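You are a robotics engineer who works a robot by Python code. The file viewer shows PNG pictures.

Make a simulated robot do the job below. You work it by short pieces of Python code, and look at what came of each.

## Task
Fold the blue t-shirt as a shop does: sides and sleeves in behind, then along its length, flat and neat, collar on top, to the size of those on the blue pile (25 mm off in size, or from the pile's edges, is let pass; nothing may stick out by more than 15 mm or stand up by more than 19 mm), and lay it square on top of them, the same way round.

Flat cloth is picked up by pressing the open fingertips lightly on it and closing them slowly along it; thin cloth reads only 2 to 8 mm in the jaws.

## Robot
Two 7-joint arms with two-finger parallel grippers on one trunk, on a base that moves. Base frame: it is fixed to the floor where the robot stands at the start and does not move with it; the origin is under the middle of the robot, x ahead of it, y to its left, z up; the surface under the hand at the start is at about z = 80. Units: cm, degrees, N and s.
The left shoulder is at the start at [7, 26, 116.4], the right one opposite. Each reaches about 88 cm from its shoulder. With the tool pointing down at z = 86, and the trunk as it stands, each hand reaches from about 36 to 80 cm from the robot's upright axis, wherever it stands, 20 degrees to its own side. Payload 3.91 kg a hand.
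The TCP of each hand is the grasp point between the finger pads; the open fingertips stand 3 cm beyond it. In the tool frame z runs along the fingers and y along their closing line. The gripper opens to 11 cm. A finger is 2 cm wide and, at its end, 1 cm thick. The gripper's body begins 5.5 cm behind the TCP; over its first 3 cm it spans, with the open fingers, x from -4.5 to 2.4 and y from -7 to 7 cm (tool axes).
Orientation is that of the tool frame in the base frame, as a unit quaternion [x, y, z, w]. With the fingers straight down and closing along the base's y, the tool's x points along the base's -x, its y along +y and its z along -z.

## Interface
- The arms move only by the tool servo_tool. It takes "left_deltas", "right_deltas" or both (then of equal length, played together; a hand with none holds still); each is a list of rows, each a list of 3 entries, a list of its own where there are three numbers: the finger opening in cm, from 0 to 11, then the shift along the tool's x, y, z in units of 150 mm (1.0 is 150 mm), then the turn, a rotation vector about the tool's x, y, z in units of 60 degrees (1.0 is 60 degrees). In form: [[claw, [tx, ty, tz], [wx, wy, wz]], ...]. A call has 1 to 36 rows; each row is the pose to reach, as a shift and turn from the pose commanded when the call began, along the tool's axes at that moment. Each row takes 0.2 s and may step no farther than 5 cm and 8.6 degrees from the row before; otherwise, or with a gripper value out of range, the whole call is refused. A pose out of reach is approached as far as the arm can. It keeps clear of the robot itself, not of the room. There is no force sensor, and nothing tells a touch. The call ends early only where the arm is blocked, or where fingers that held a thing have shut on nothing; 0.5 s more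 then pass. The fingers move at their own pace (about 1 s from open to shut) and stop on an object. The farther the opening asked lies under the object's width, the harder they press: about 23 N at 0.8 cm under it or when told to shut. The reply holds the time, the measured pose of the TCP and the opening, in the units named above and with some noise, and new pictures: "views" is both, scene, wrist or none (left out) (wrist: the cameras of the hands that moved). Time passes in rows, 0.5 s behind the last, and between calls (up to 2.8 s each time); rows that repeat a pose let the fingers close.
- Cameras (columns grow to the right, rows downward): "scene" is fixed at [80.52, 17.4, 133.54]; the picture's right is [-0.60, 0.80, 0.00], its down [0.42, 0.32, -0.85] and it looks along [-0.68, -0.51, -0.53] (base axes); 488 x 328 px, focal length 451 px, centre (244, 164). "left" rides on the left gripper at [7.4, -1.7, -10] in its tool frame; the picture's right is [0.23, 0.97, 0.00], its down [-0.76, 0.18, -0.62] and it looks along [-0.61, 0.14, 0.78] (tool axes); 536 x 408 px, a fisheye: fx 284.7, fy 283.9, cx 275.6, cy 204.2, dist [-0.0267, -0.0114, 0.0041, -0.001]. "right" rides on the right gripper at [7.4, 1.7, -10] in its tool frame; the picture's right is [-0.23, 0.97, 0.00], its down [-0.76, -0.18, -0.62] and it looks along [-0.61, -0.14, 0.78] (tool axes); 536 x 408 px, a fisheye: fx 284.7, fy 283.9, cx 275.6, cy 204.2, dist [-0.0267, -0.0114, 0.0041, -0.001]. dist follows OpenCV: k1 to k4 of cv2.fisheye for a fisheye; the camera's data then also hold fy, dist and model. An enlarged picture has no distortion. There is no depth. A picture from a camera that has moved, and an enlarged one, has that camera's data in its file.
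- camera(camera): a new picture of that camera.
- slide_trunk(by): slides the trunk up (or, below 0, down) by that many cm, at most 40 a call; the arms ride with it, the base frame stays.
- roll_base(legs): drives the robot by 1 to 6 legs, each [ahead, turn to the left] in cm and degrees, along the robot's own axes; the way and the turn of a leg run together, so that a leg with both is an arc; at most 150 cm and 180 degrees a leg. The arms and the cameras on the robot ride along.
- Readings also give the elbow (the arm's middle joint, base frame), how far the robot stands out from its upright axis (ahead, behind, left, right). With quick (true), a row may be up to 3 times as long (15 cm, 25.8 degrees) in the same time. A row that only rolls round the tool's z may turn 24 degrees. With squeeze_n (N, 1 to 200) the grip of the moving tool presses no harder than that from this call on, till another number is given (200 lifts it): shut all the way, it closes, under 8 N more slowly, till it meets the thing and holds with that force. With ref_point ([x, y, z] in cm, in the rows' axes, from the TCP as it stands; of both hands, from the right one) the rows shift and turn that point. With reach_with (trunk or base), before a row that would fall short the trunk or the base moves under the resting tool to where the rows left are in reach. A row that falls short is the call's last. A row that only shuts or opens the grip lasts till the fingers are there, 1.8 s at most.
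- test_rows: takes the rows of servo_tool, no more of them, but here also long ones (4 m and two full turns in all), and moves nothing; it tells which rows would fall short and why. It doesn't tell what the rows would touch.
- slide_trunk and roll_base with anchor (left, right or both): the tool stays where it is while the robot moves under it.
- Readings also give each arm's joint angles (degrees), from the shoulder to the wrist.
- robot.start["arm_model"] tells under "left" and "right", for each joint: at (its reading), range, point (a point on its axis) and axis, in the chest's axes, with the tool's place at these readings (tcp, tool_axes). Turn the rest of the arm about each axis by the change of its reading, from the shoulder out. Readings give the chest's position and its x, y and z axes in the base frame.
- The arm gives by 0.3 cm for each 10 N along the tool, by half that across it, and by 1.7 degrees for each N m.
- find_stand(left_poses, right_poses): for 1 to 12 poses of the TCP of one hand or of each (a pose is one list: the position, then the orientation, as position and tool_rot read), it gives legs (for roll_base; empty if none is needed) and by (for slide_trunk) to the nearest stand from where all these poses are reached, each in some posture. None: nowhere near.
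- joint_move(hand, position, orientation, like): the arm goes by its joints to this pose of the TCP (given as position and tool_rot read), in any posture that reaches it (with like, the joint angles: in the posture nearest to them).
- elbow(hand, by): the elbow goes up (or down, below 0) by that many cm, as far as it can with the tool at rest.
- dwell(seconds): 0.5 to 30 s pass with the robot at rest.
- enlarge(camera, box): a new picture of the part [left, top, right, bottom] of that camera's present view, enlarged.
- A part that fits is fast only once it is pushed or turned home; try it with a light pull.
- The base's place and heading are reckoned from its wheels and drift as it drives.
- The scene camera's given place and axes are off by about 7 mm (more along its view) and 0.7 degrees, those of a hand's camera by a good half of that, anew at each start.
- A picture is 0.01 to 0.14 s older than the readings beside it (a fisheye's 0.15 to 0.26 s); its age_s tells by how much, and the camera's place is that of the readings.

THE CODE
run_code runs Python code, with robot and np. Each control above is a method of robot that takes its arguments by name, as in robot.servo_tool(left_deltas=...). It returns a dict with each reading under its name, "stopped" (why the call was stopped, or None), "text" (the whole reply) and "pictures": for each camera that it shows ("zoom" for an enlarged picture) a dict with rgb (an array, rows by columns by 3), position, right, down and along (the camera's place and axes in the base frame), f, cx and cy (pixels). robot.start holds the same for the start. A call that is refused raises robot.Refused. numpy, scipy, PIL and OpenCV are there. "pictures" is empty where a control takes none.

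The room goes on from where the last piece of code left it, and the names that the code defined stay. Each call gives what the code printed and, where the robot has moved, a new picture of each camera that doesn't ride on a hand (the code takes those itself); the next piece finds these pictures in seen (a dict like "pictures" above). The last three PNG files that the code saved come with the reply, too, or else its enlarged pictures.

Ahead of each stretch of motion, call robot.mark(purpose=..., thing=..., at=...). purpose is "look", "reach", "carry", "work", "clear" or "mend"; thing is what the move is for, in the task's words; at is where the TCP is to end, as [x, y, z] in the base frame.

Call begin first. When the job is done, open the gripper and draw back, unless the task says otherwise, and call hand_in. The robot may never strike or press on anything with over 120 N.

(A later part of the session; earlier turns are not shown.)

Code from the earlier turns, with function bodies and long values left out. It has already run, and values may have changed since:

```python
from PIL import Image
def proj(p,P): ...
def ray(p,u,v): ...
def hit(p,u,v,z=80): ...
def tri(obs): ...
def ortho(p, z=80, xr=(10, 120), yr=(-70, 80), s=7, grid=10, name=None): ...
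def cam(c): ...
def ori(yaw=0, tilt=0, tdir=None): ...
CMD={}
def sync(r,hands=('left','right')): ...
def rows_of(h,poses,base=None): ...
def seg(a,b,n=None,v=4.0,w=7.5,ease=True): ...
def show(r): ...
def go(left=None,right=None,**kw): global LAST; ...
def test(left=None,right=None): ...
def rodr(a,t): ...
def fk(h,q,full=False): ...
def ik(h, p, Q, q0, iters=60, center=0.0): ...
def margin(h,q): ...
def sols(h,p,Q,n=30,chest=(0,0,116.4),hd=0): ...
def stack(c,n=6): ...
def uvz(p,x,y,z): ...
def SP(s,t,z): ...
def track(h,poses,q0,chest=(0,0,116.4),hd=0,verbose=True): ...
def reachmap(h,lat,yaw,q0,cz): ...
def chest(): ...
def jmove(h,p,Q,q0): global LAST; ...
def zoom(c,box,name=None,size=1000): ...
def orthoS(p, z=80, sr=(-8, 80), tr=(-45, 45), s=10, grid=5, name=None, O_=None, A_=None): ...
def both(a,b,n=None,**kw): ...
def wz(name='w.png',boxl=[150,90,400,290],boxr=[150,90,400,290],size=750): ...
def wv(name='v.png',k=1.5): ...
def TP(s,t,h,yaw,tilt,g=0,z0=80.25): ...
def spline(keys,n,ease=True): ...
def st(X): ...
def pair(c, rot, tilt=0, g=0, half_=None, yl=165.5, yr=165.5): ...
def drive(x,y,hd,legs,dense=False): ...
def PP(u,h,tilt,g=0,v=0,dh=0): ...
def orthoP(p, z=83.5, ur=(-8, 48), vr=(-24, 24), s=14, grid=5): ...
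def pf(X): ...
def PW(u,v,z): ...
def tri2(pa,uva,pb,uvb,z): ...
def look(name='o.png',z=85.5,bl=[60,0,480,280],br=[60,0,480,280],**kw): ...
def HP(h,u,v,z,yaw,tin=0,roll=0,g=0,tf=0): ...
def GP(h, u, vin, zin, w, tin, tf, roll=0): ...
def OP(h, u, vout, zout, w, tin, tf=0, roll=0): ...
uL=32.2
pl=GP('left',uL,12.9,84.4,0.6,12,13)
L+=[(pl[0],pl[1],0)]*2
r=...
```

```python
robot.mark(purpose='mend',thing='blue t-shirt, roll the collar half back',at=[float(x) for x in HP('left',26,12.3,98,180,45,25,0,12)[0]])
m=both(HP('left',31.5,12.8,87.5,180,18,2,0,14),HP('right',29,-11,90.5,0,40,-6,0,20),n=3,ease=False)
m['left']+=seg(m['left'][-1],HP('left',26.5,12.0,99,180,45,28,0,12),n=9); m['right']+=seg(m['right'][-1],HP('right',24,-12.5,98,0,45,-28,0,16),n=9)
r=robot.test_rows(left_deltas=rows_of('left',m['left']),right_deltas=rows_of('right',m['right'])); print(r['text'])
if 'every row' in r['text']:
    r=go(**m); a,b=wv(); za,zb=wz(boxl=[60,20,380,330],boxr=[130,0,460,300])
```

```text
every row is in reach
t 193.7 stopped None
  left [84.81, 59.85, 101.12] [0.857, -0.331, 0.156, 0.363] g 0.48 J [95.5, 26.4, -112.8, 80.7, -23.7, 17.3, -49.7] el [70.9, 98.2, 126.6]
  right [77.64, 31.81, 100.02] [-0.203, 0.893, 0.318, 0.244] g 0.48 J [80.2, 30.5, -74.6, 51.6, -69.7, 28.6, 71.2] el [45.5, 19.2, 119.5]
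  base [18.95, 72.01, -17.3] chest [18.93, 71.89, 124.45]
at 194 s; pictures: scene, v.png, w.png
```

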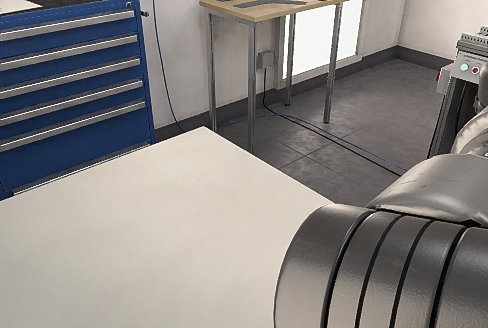

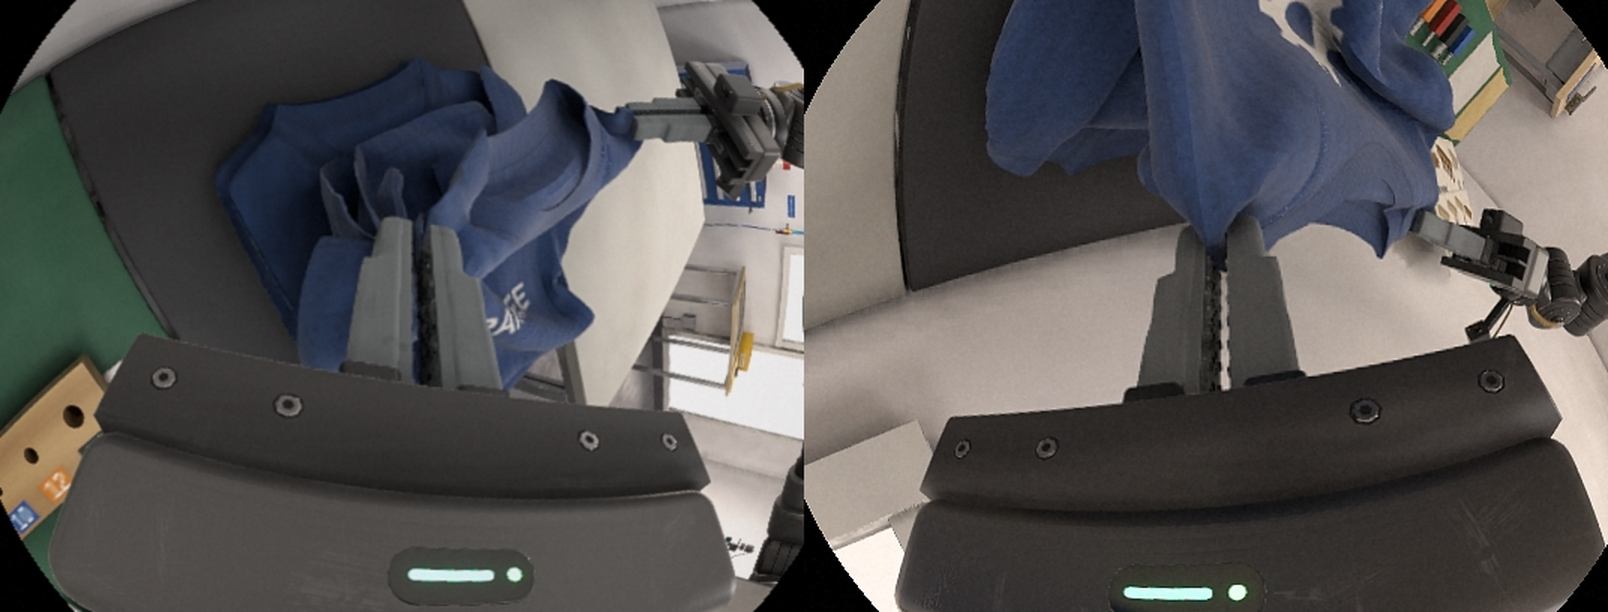

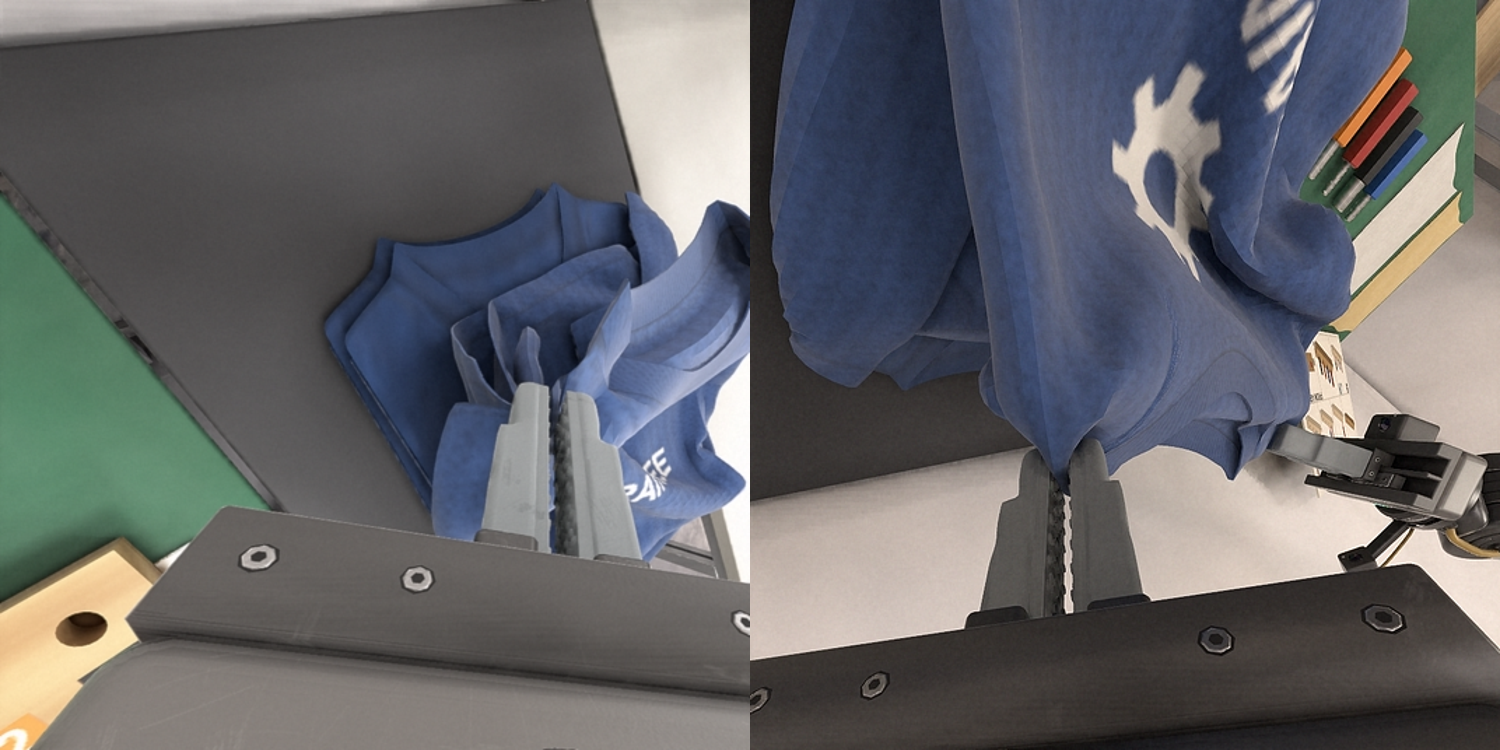

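```python
def zb_(c,box,name,g=1.3):
    z=zoom(c,box); im=np.clip(z['rgb'].astype(float)*g,0,255).astype(np.uint8); Image.fromarray(im).resize((1000,1000),Image.BICUBIC).save(name); return z
z=zb_('left',[190,70,340,220],'z1.png'); z2=zb_('right',[340,40,480,200],'z2.png')
```

```text
at 195 s; pictures: z1.png, z2.png
```

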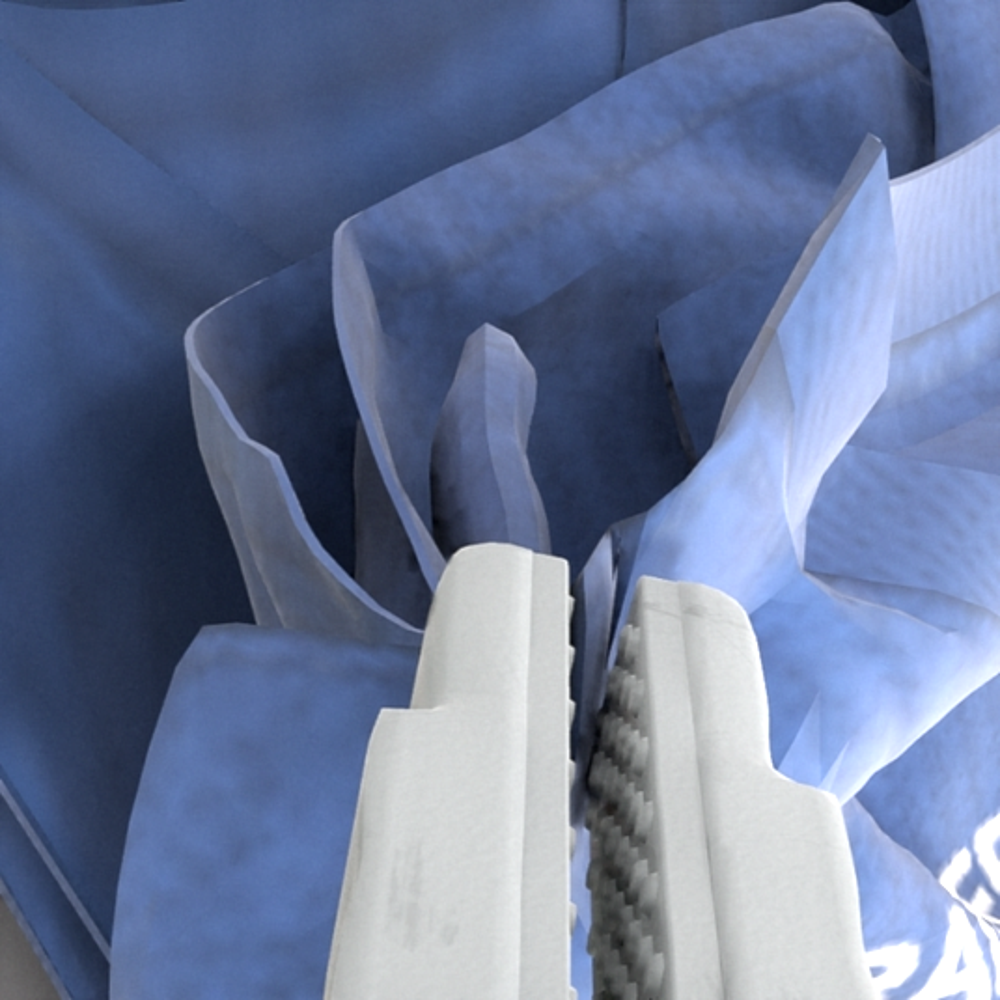

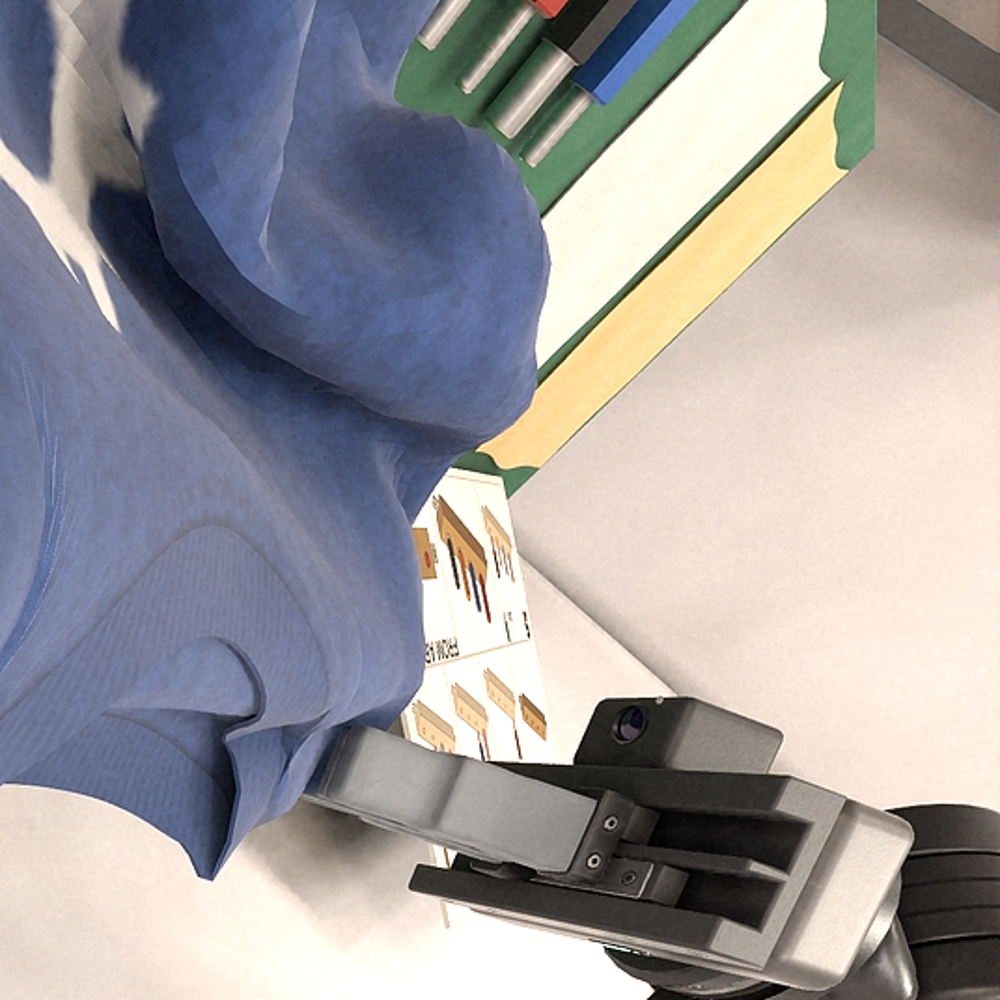

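```python
robot.mark(purpose='mend',thing='blue t-shirt, free the hem corner',at=[float(x) for x in HP('right',28.5,-4,85,0,30,0,0,22)[0]])
m=both(HP('left',30.5,14,90.5,180,45,12,0,14),HP('right',28.5,-5,88.5,0,32,-8,0,24),n=8)
r=robot.test_rows(left_deltas=rows_of('left',m['left']),right_deltas=rows_of('right',m['right'])); print(r['text'])
if 'every row' in r['text']:
    r=go(**m); a,b=wv(); za,zb=wz(boxl=[100,20,420,300],boxr=[130,0,460,300])
```

```text
every row is in reach
t 197.5 stopped None
  left [89.06, 61.19, 92.6] [0.892, -0.214, 0.122, 0.38] g 0.48 J [84.4, 23.2, -111.0, 64.4, -21.4, 22.1, -45.6] el [70.8, 96.1, 119.8]
  right [82.9, 39.12, 90.85] [-0.049, 0.941, 0.236, 0.238] g 0.47 J [70.7, 20.7, -70.5, 53.2, -57.7, 3.0, 91.0] el [48.2, 24.7, 113.4]
  base [18.95, 72.01, -17.3] chest [18.91, 71.88, 124.45]
at 198 s; pictures: scene, v.png, w.png
```

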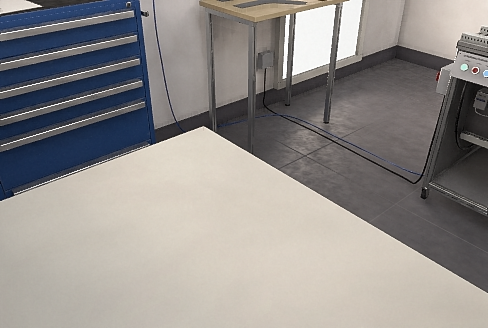

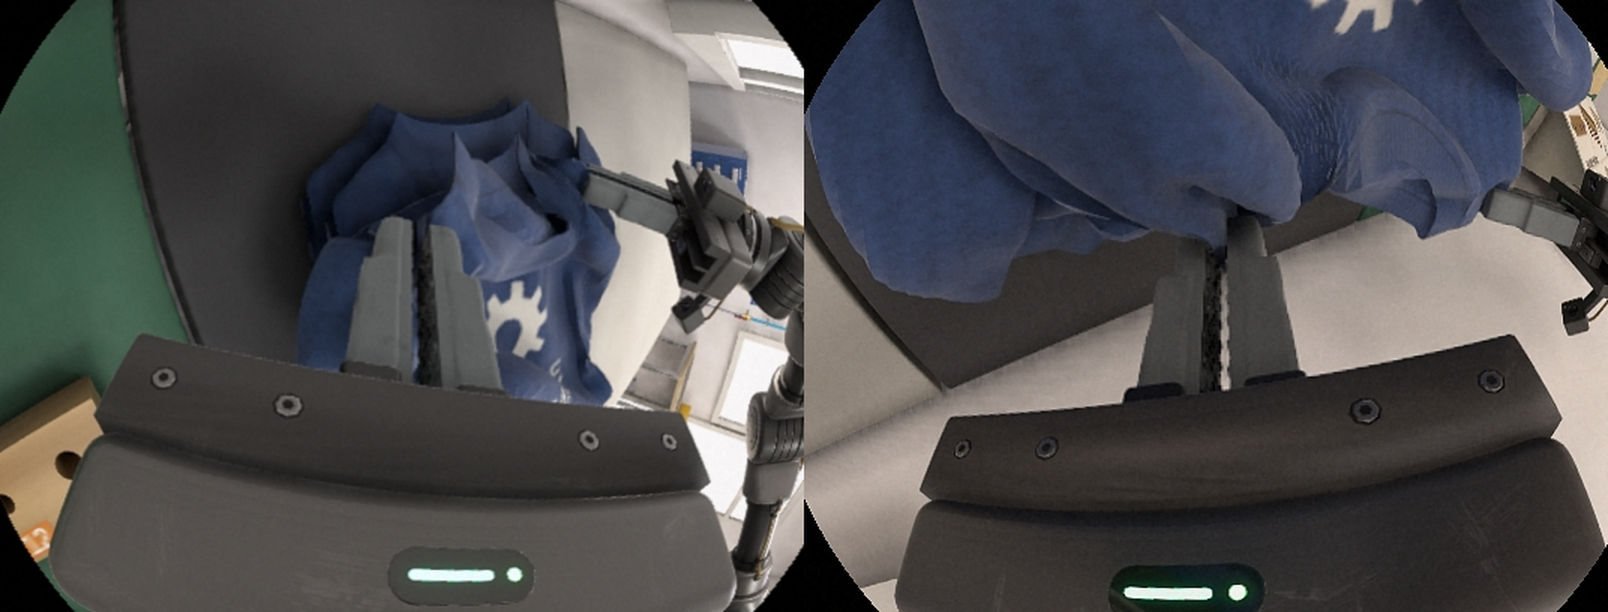

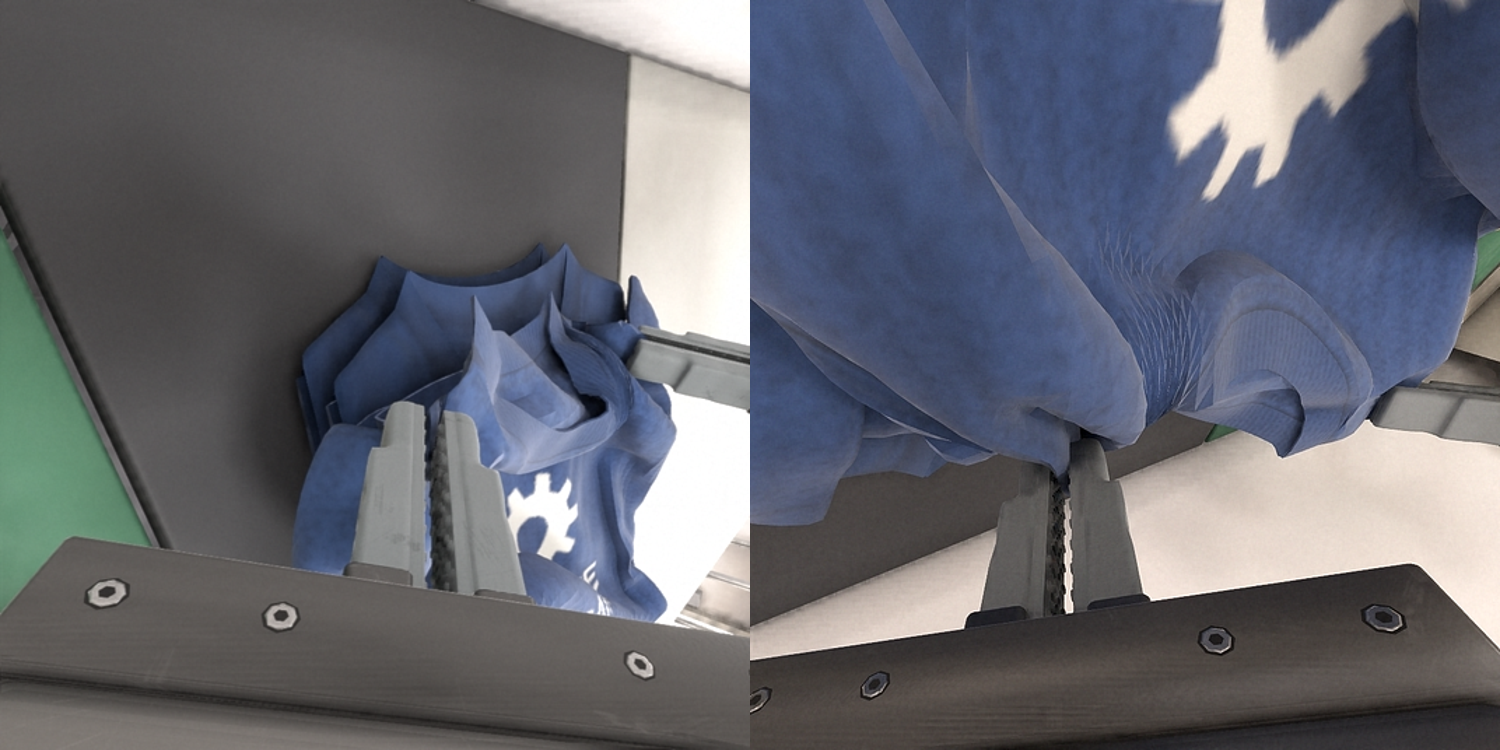

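```python
print(CMD)
wv()
```

```text
{'left': (array([89.1 , 61.16, 92.56]), Rotation.from_matrix(array([[ 0.88, -0.48,  0.05],
                            [-0.29, -0.62, -0.73],
                            [ 0.38,  0.62, -0.69]])), 0.0), 'right': (array([82.94, 39.16, 90.82]), Rotation.from_matrix(array([[-0.88, -0.2 ,  0.43],
                            [ 0.02,  0.88,  0.47],
                            [-0.47,  0.42, -0.77]])), 0.0)}
at 198 s; pictures: v.png
```

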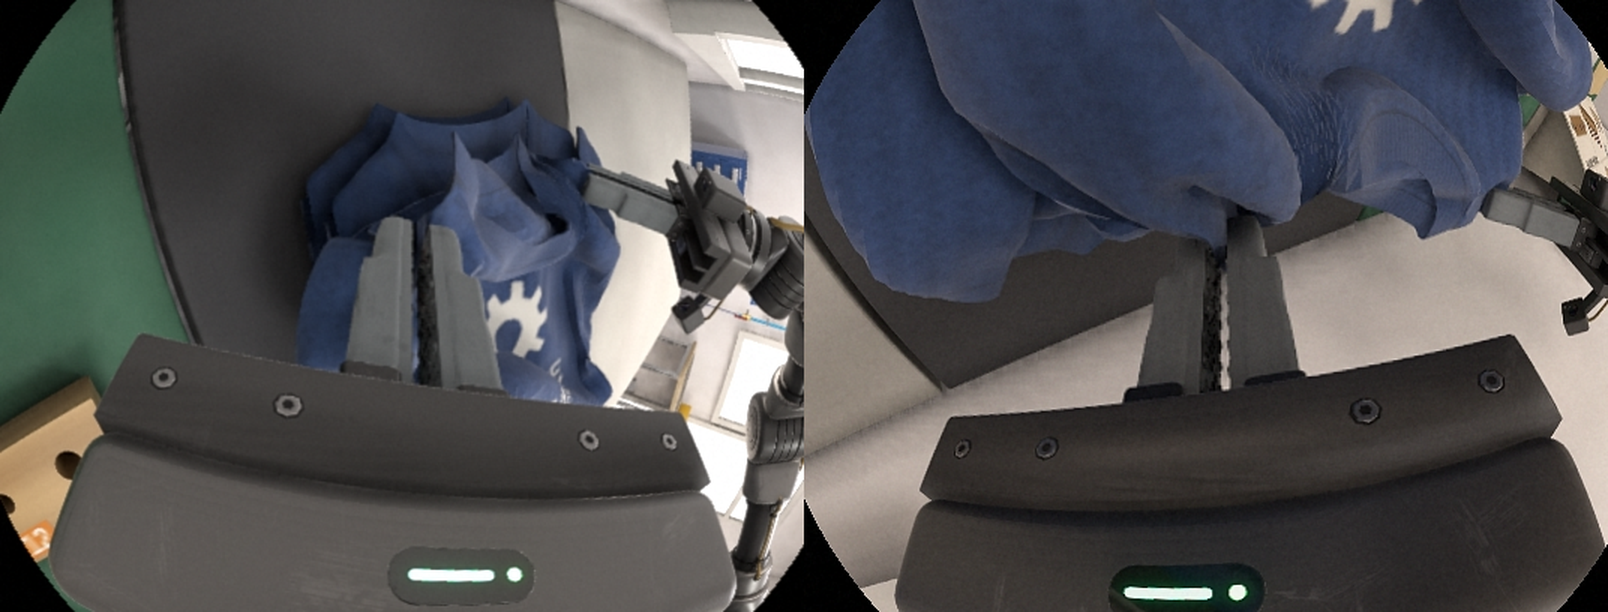

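```python
a=zoom('left',[180,40,440,280]); b=zoom('right',[0,0,536,220])
def sv(z,name,w=1300,gain=1.6):
    im=np.clip((z['rgb']/255.)**0.8*255*gain/1.3,0,255).astype(np.uint8)
    h=int(w*im.shape[0]/im.shape[1]); Image.fromarray(im).resize((w,h),Image.BICUBIC).save(name)
sv(a,'a.png',1100); sv(b,'b.png',1500)
c=zoom('right',[330,40,536,200]); sv(c,'c.png',1100)
print(pf(a['position']),pf(b['position']))
```

```text
[ 35.6  23.5 101.2] [ 16.9 -11.4  96. ]
at 198 s; pictures: a.png, b.png, c.png
```

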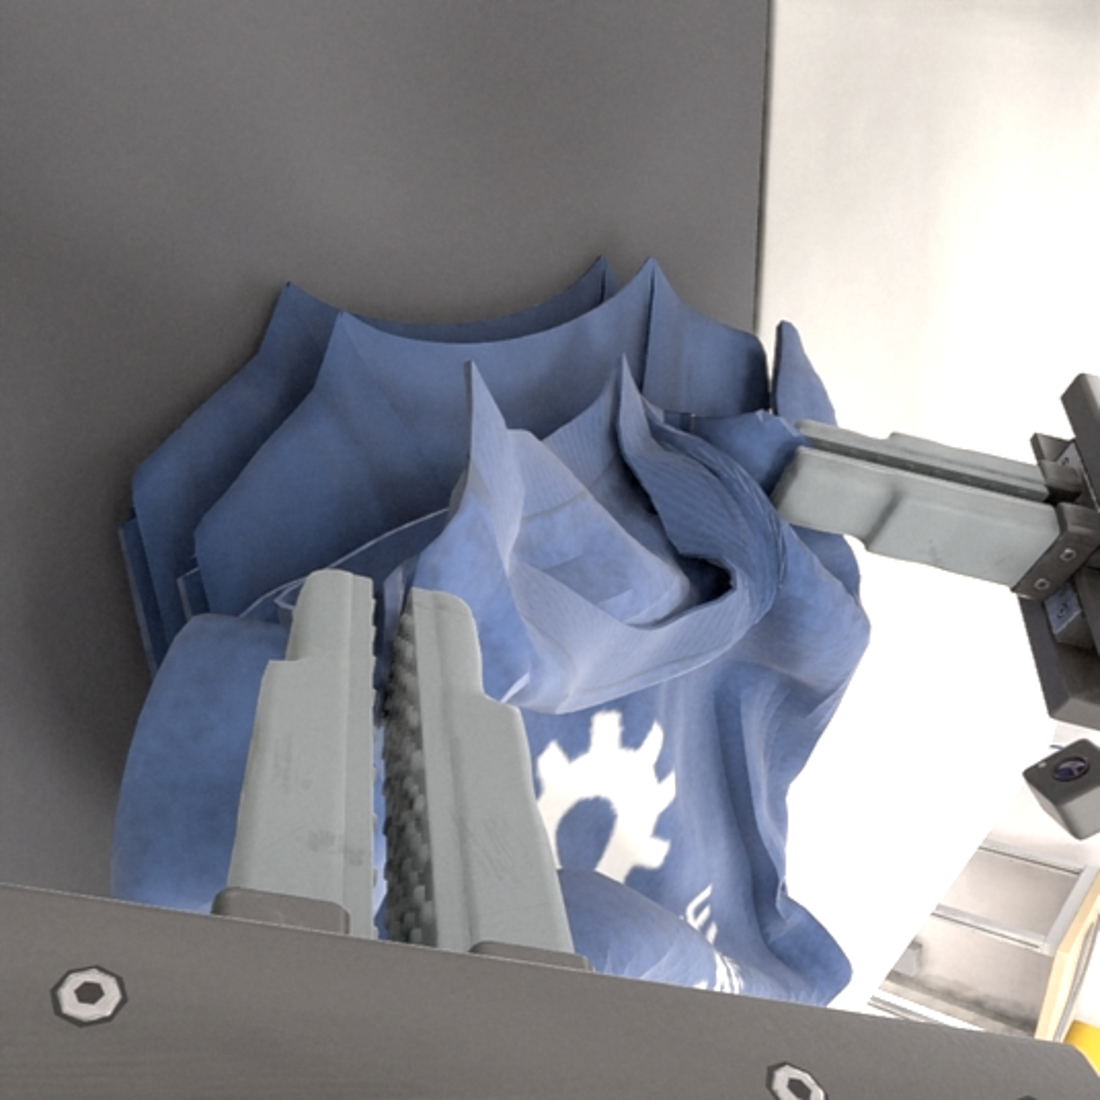

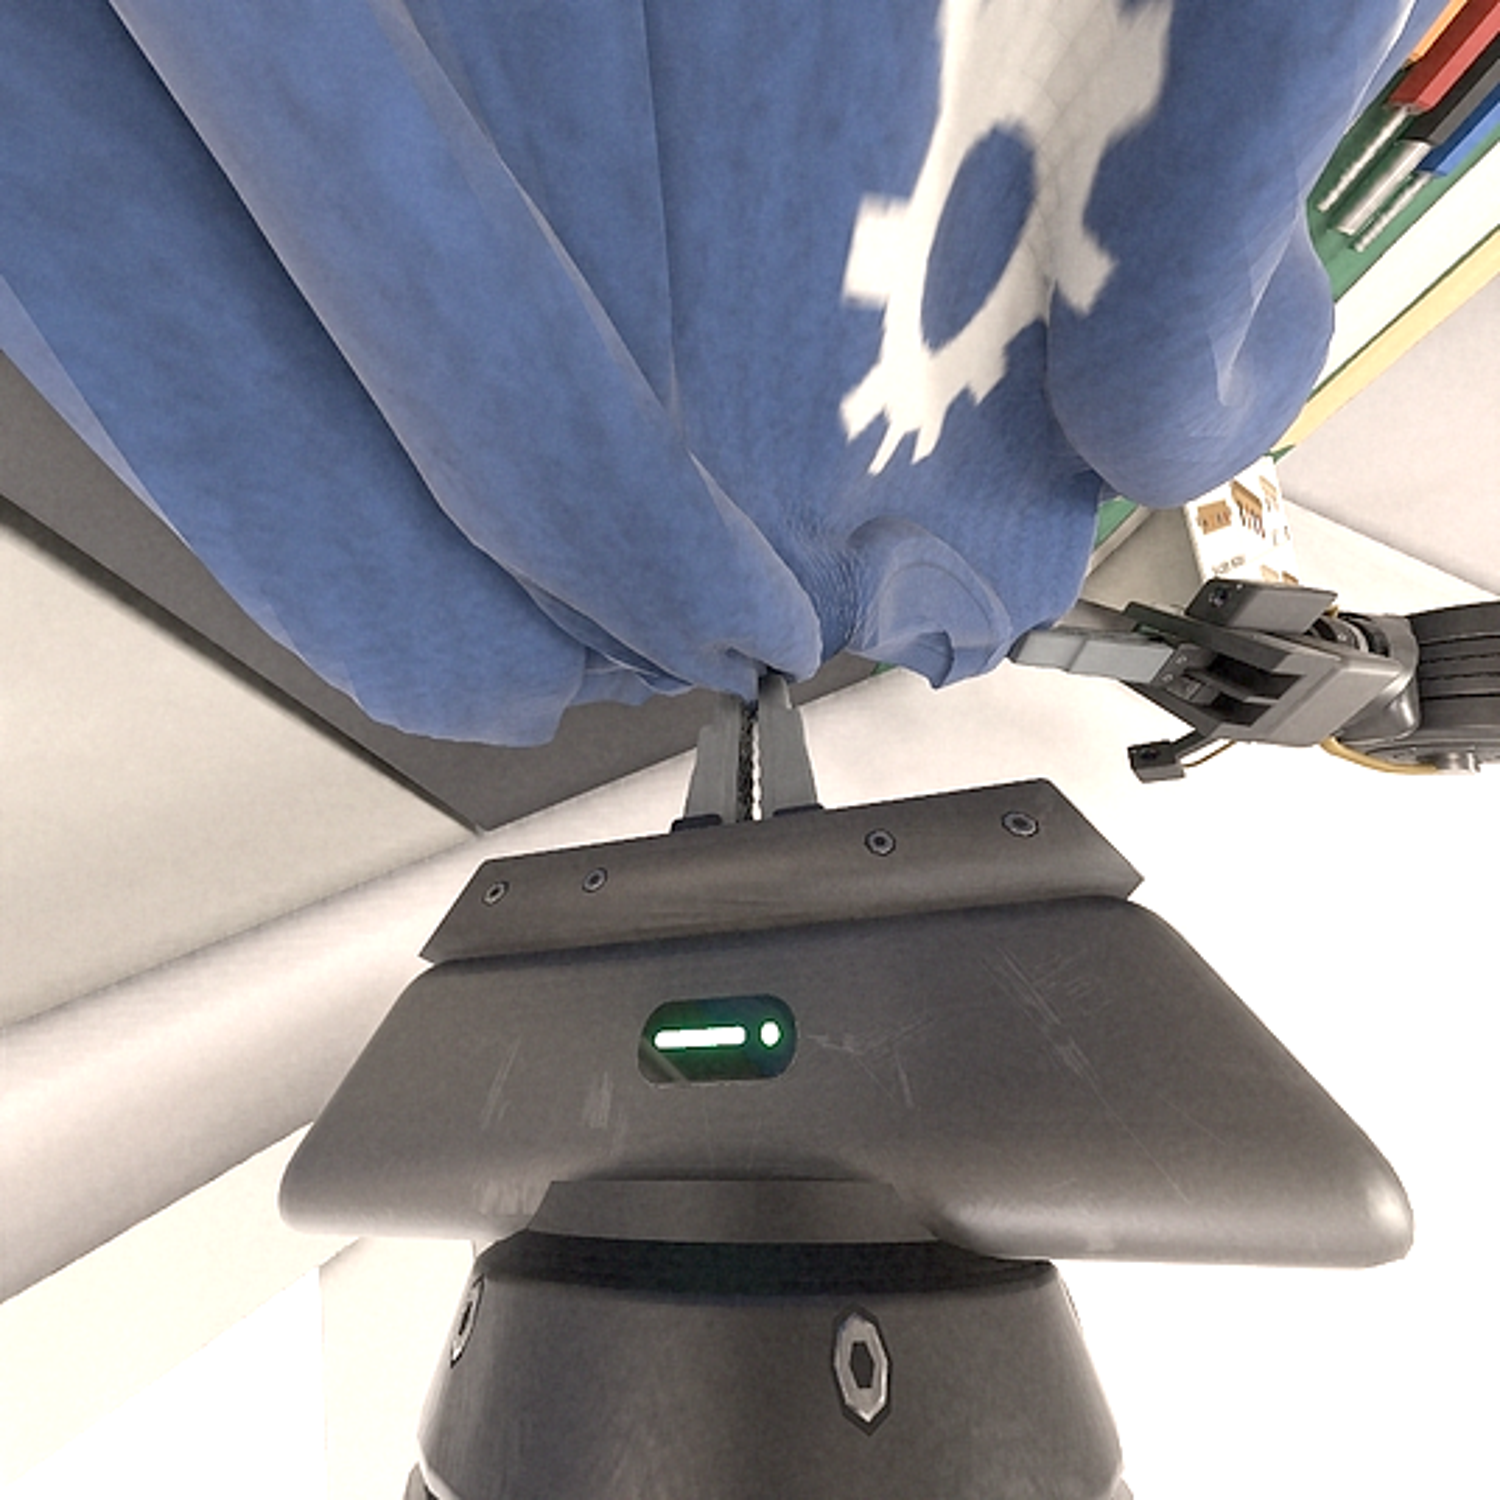

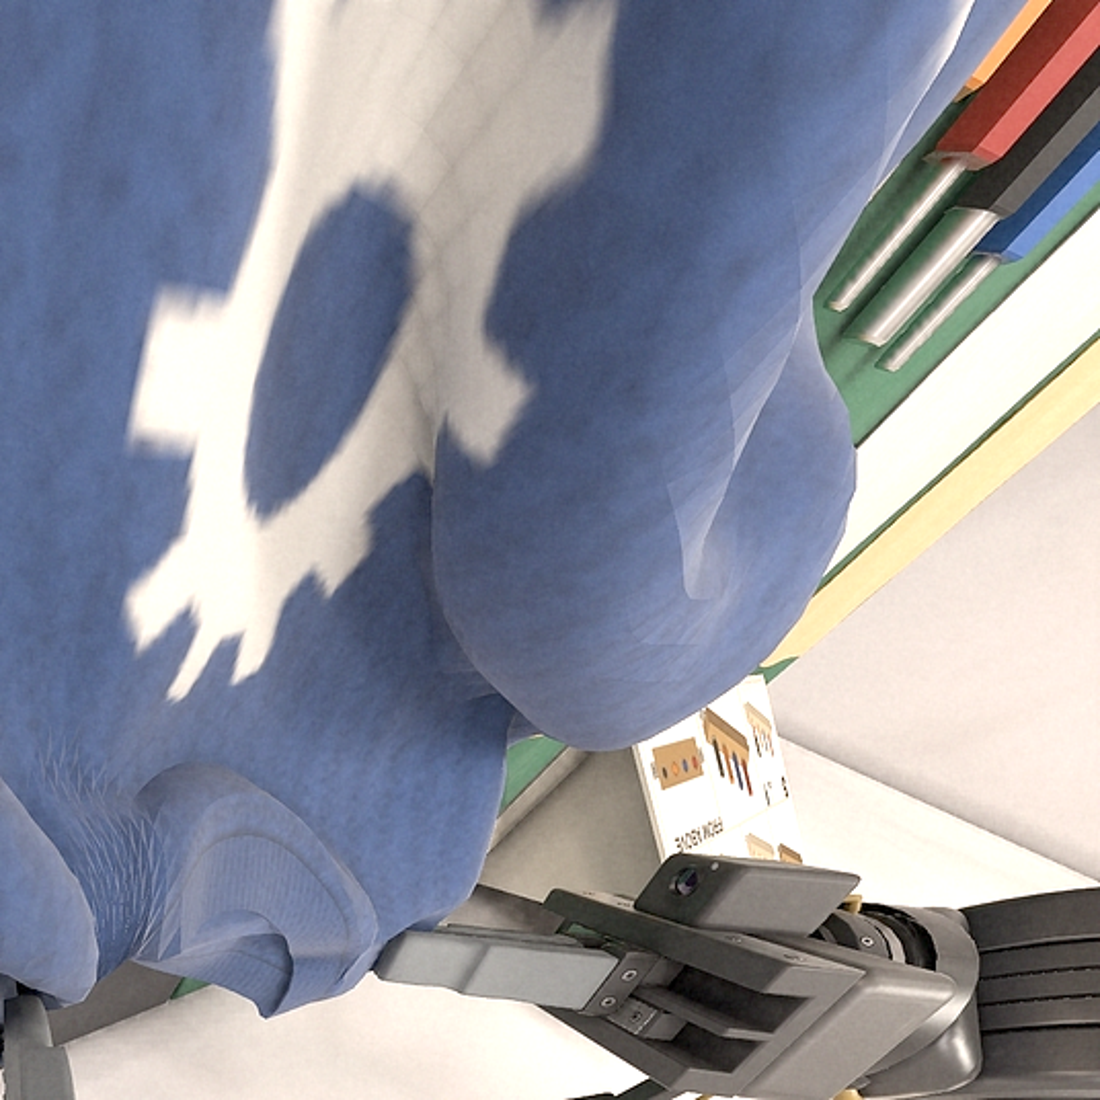

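```python
tgt=HP('right',28.5,-4.5,85.2,0,20,-8,0,16)
rows=seg(CMD['right'],tgt,n=5)
test(right=rows)
robot.mark(purpose='mend',thing='blue t-shirt (pin the hem half)',at=list(map(float,tgt[0])))
r=go(right=rows)
print('lag',np.array(r['right_position'])-tgt[0])
wv()
```

```text
every row is in reach
t 199.0 stopped None
  left [89.04, 61.2, 92.63] [0.892, -0.214, 0.122, 0.38] g 0.48 J [84.4, 23.2, -111.0, 64.4, -21.4, 22.1, -45.6] el [70.8, 96.1, 119.8]
  right [83.37, 40.11, 88.06] [-0.013, 0.975, 0.148, 0.163] g 0.48 J [74.7, 10.8, -77.1, 39.7, -63.4, -2.3, 94.4] el [51.8, 30.4, 115.2]
  base [18.95, 72.01, -17.3] chest [18.87, 71.91, 124.46]
lag [ 0.   -0.06  0.15]
at 199 s; pictures: scene, v.png
```

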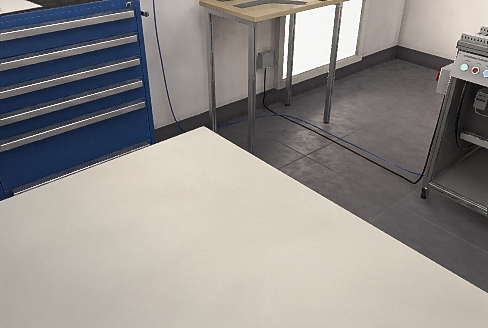

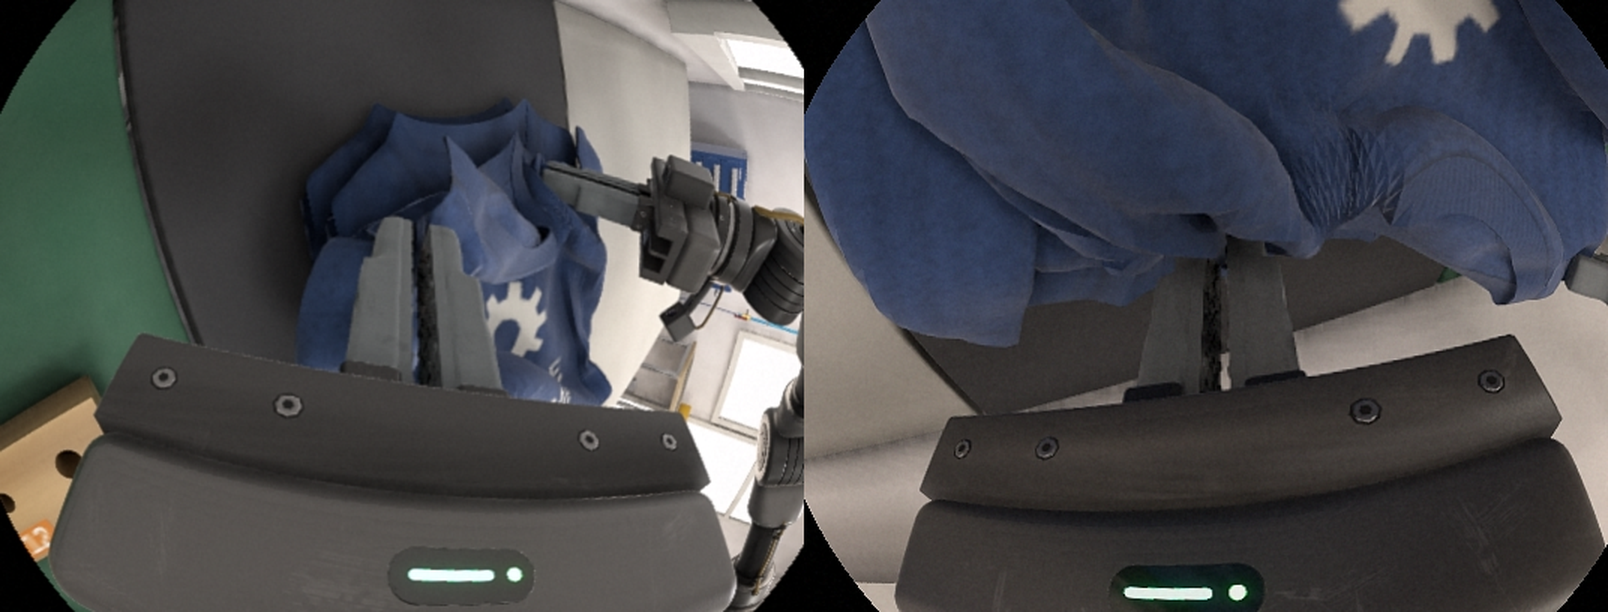

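```python
tgt=HP('right',28.5,-4.5,84.5,0,20,-8,0,16)
r=go(right=seg(CMD['right'],tgt,n=2))
print('lag',np.array(r['right_position'])-tgt[0])
a=zoom('left',[180,40,440,280]); sv(a,'a.png',1000)
```

```text
t 200.3 stopped None
  left [89.02, 61.18, 92.69] [0.892, -0.214, 0.122, 0.38] g 0.48 J [84.4, 23.1, -111.0, 64.2, -21.4, 22.2, -45.6] el [70.8, 96.1, 119.8]
  right [83.4, 40.14, 87.72] [-0.013, 0.975, 0.149, 0.165] g 0.5 J [74.4, 10.5, -77.2, 39.0, -62.9, -2.0, 93.8] el [51.9, 30.6, 115.0]
  base [18.95, 72.01, -17.3] chest [18.81, 71.94, 124.46]
lag [ 0.03 -0.03  0.51]
at 200 s; pictures: scene, a.png
```

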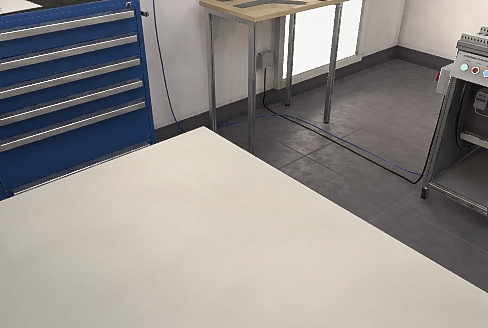

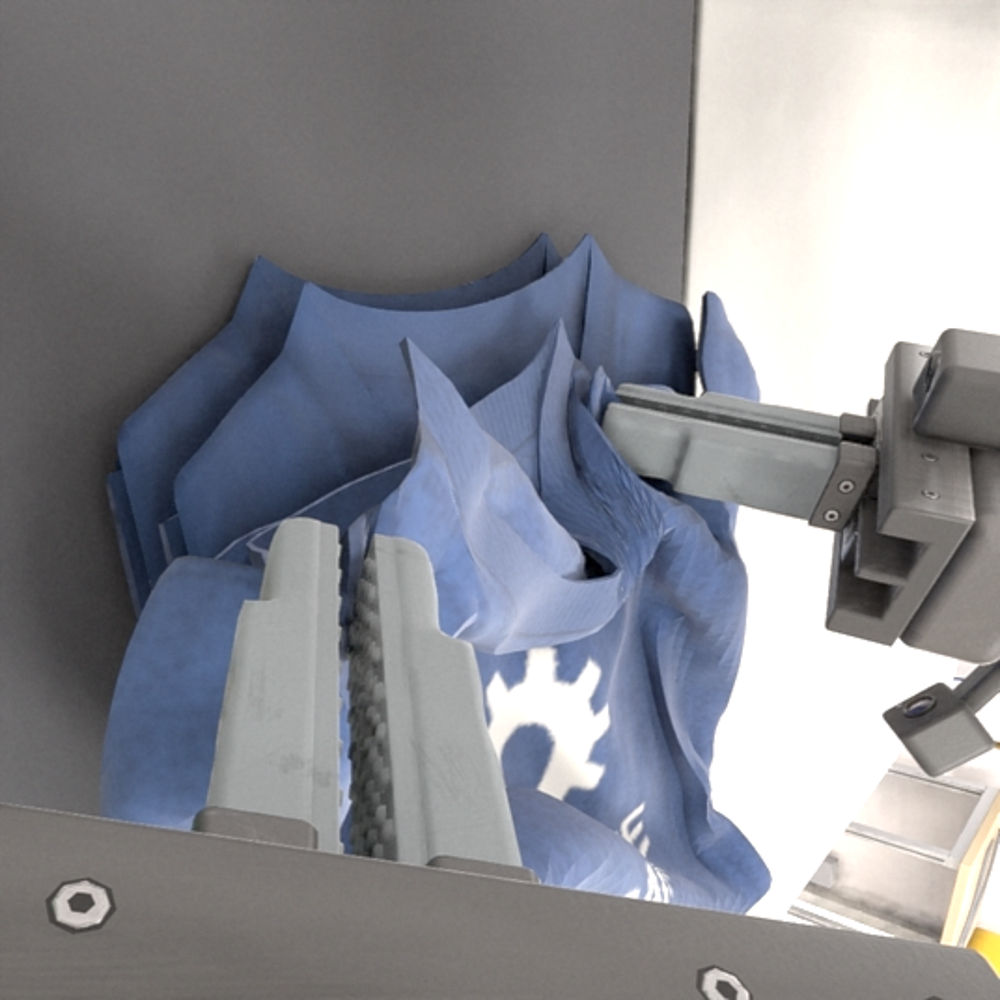

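```python
tgt=HP('left',30.5,14.8,96,180,45,12,0,14)
robot.mark(purpose='mend',thing='blue t-shirt (free the hem corner)',at=list(map(float,tgt[0])))
r=go(left=seg(CMD['left'],tgt,n=6),squeeze_n=4)
print('lag',np.array(r['left_position'])-tgt[0])
a=zoom('left',[180,40,440,280]); sv(a,'a.png',1000); wv()
```

```text
t 202.7 stopped None
  left [89.2, 61.97, 98.0] [0.893, -0.214, 0.12, 0.377] g 0.62 J [89.9, 25.7, -109.6, 69.1, -25.8, 22.3, -43.3] el [71.0, 97.7, 123.3]
  right [83.4, 40.15, 87.72] [-0.013, 0.975, 0.15, 0.165] g 0.5 J [74.4, 10.5, -77.1, 39.0, -62.9, -2.0, 93.8] el [51.9, 30.6, 115.0]
  base [18.95, 72.01, -17.3] chest [18.82, 71.94, 124.45]
lag [-0.03  0.02 -0.06]
at 203 s; pictures: scene, a.png, v.png
```

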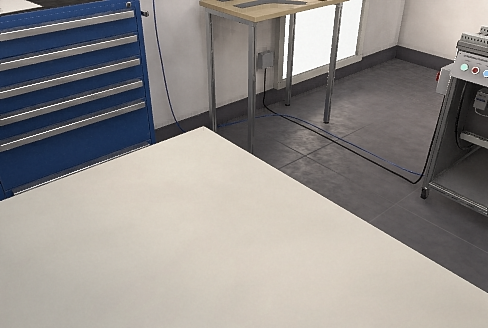

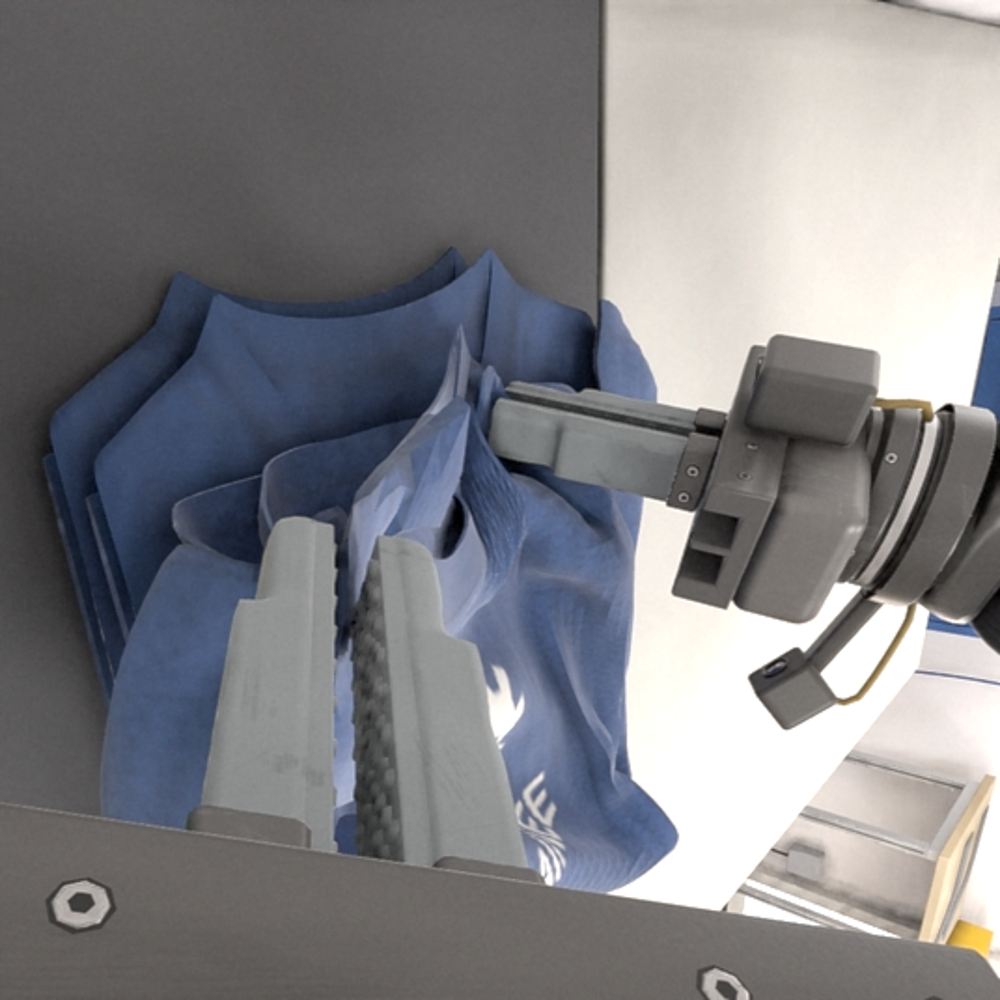

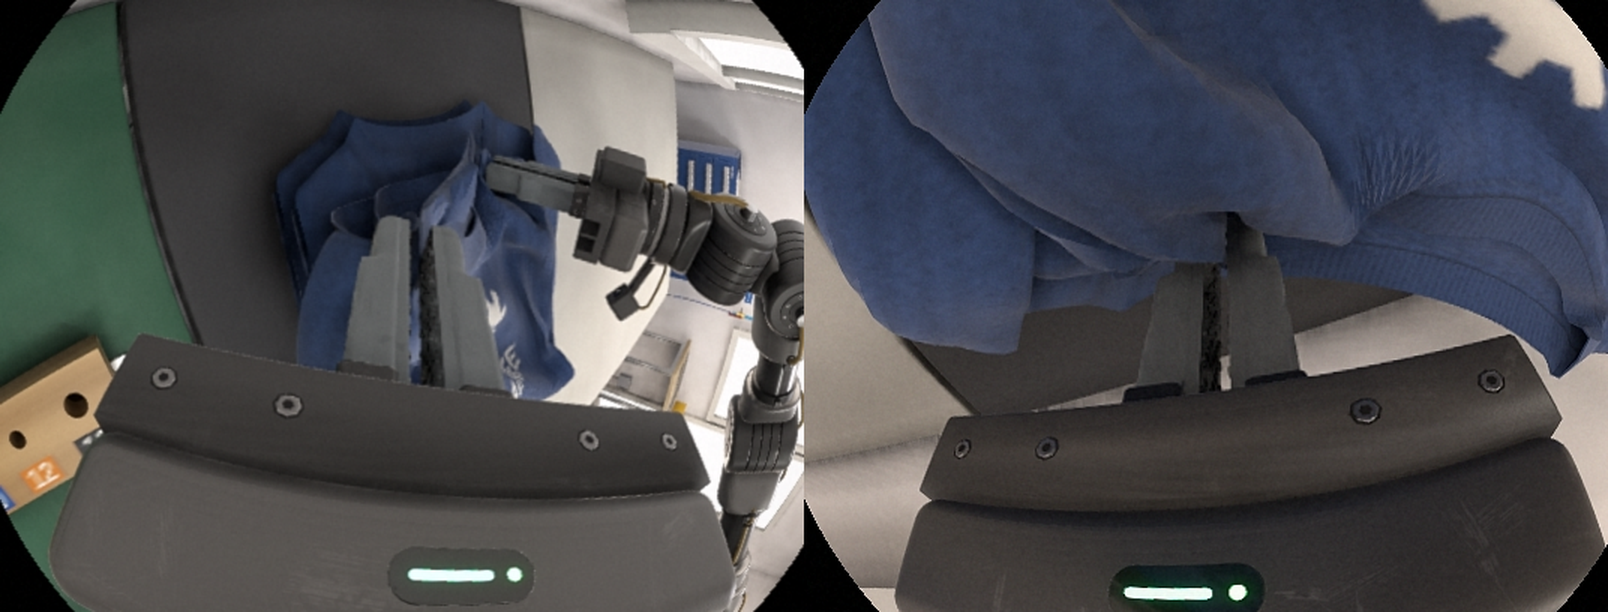

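```python
a=zoom('left',[200,110,330,240]); sv(a,'a.png',1000,gain=2.0)
b=zoom('right',[380,100,536,280]); sv(b,'b.png',1000,gain=2.0)
```

```text
at 204 s; pictures: a.png, b.png
```

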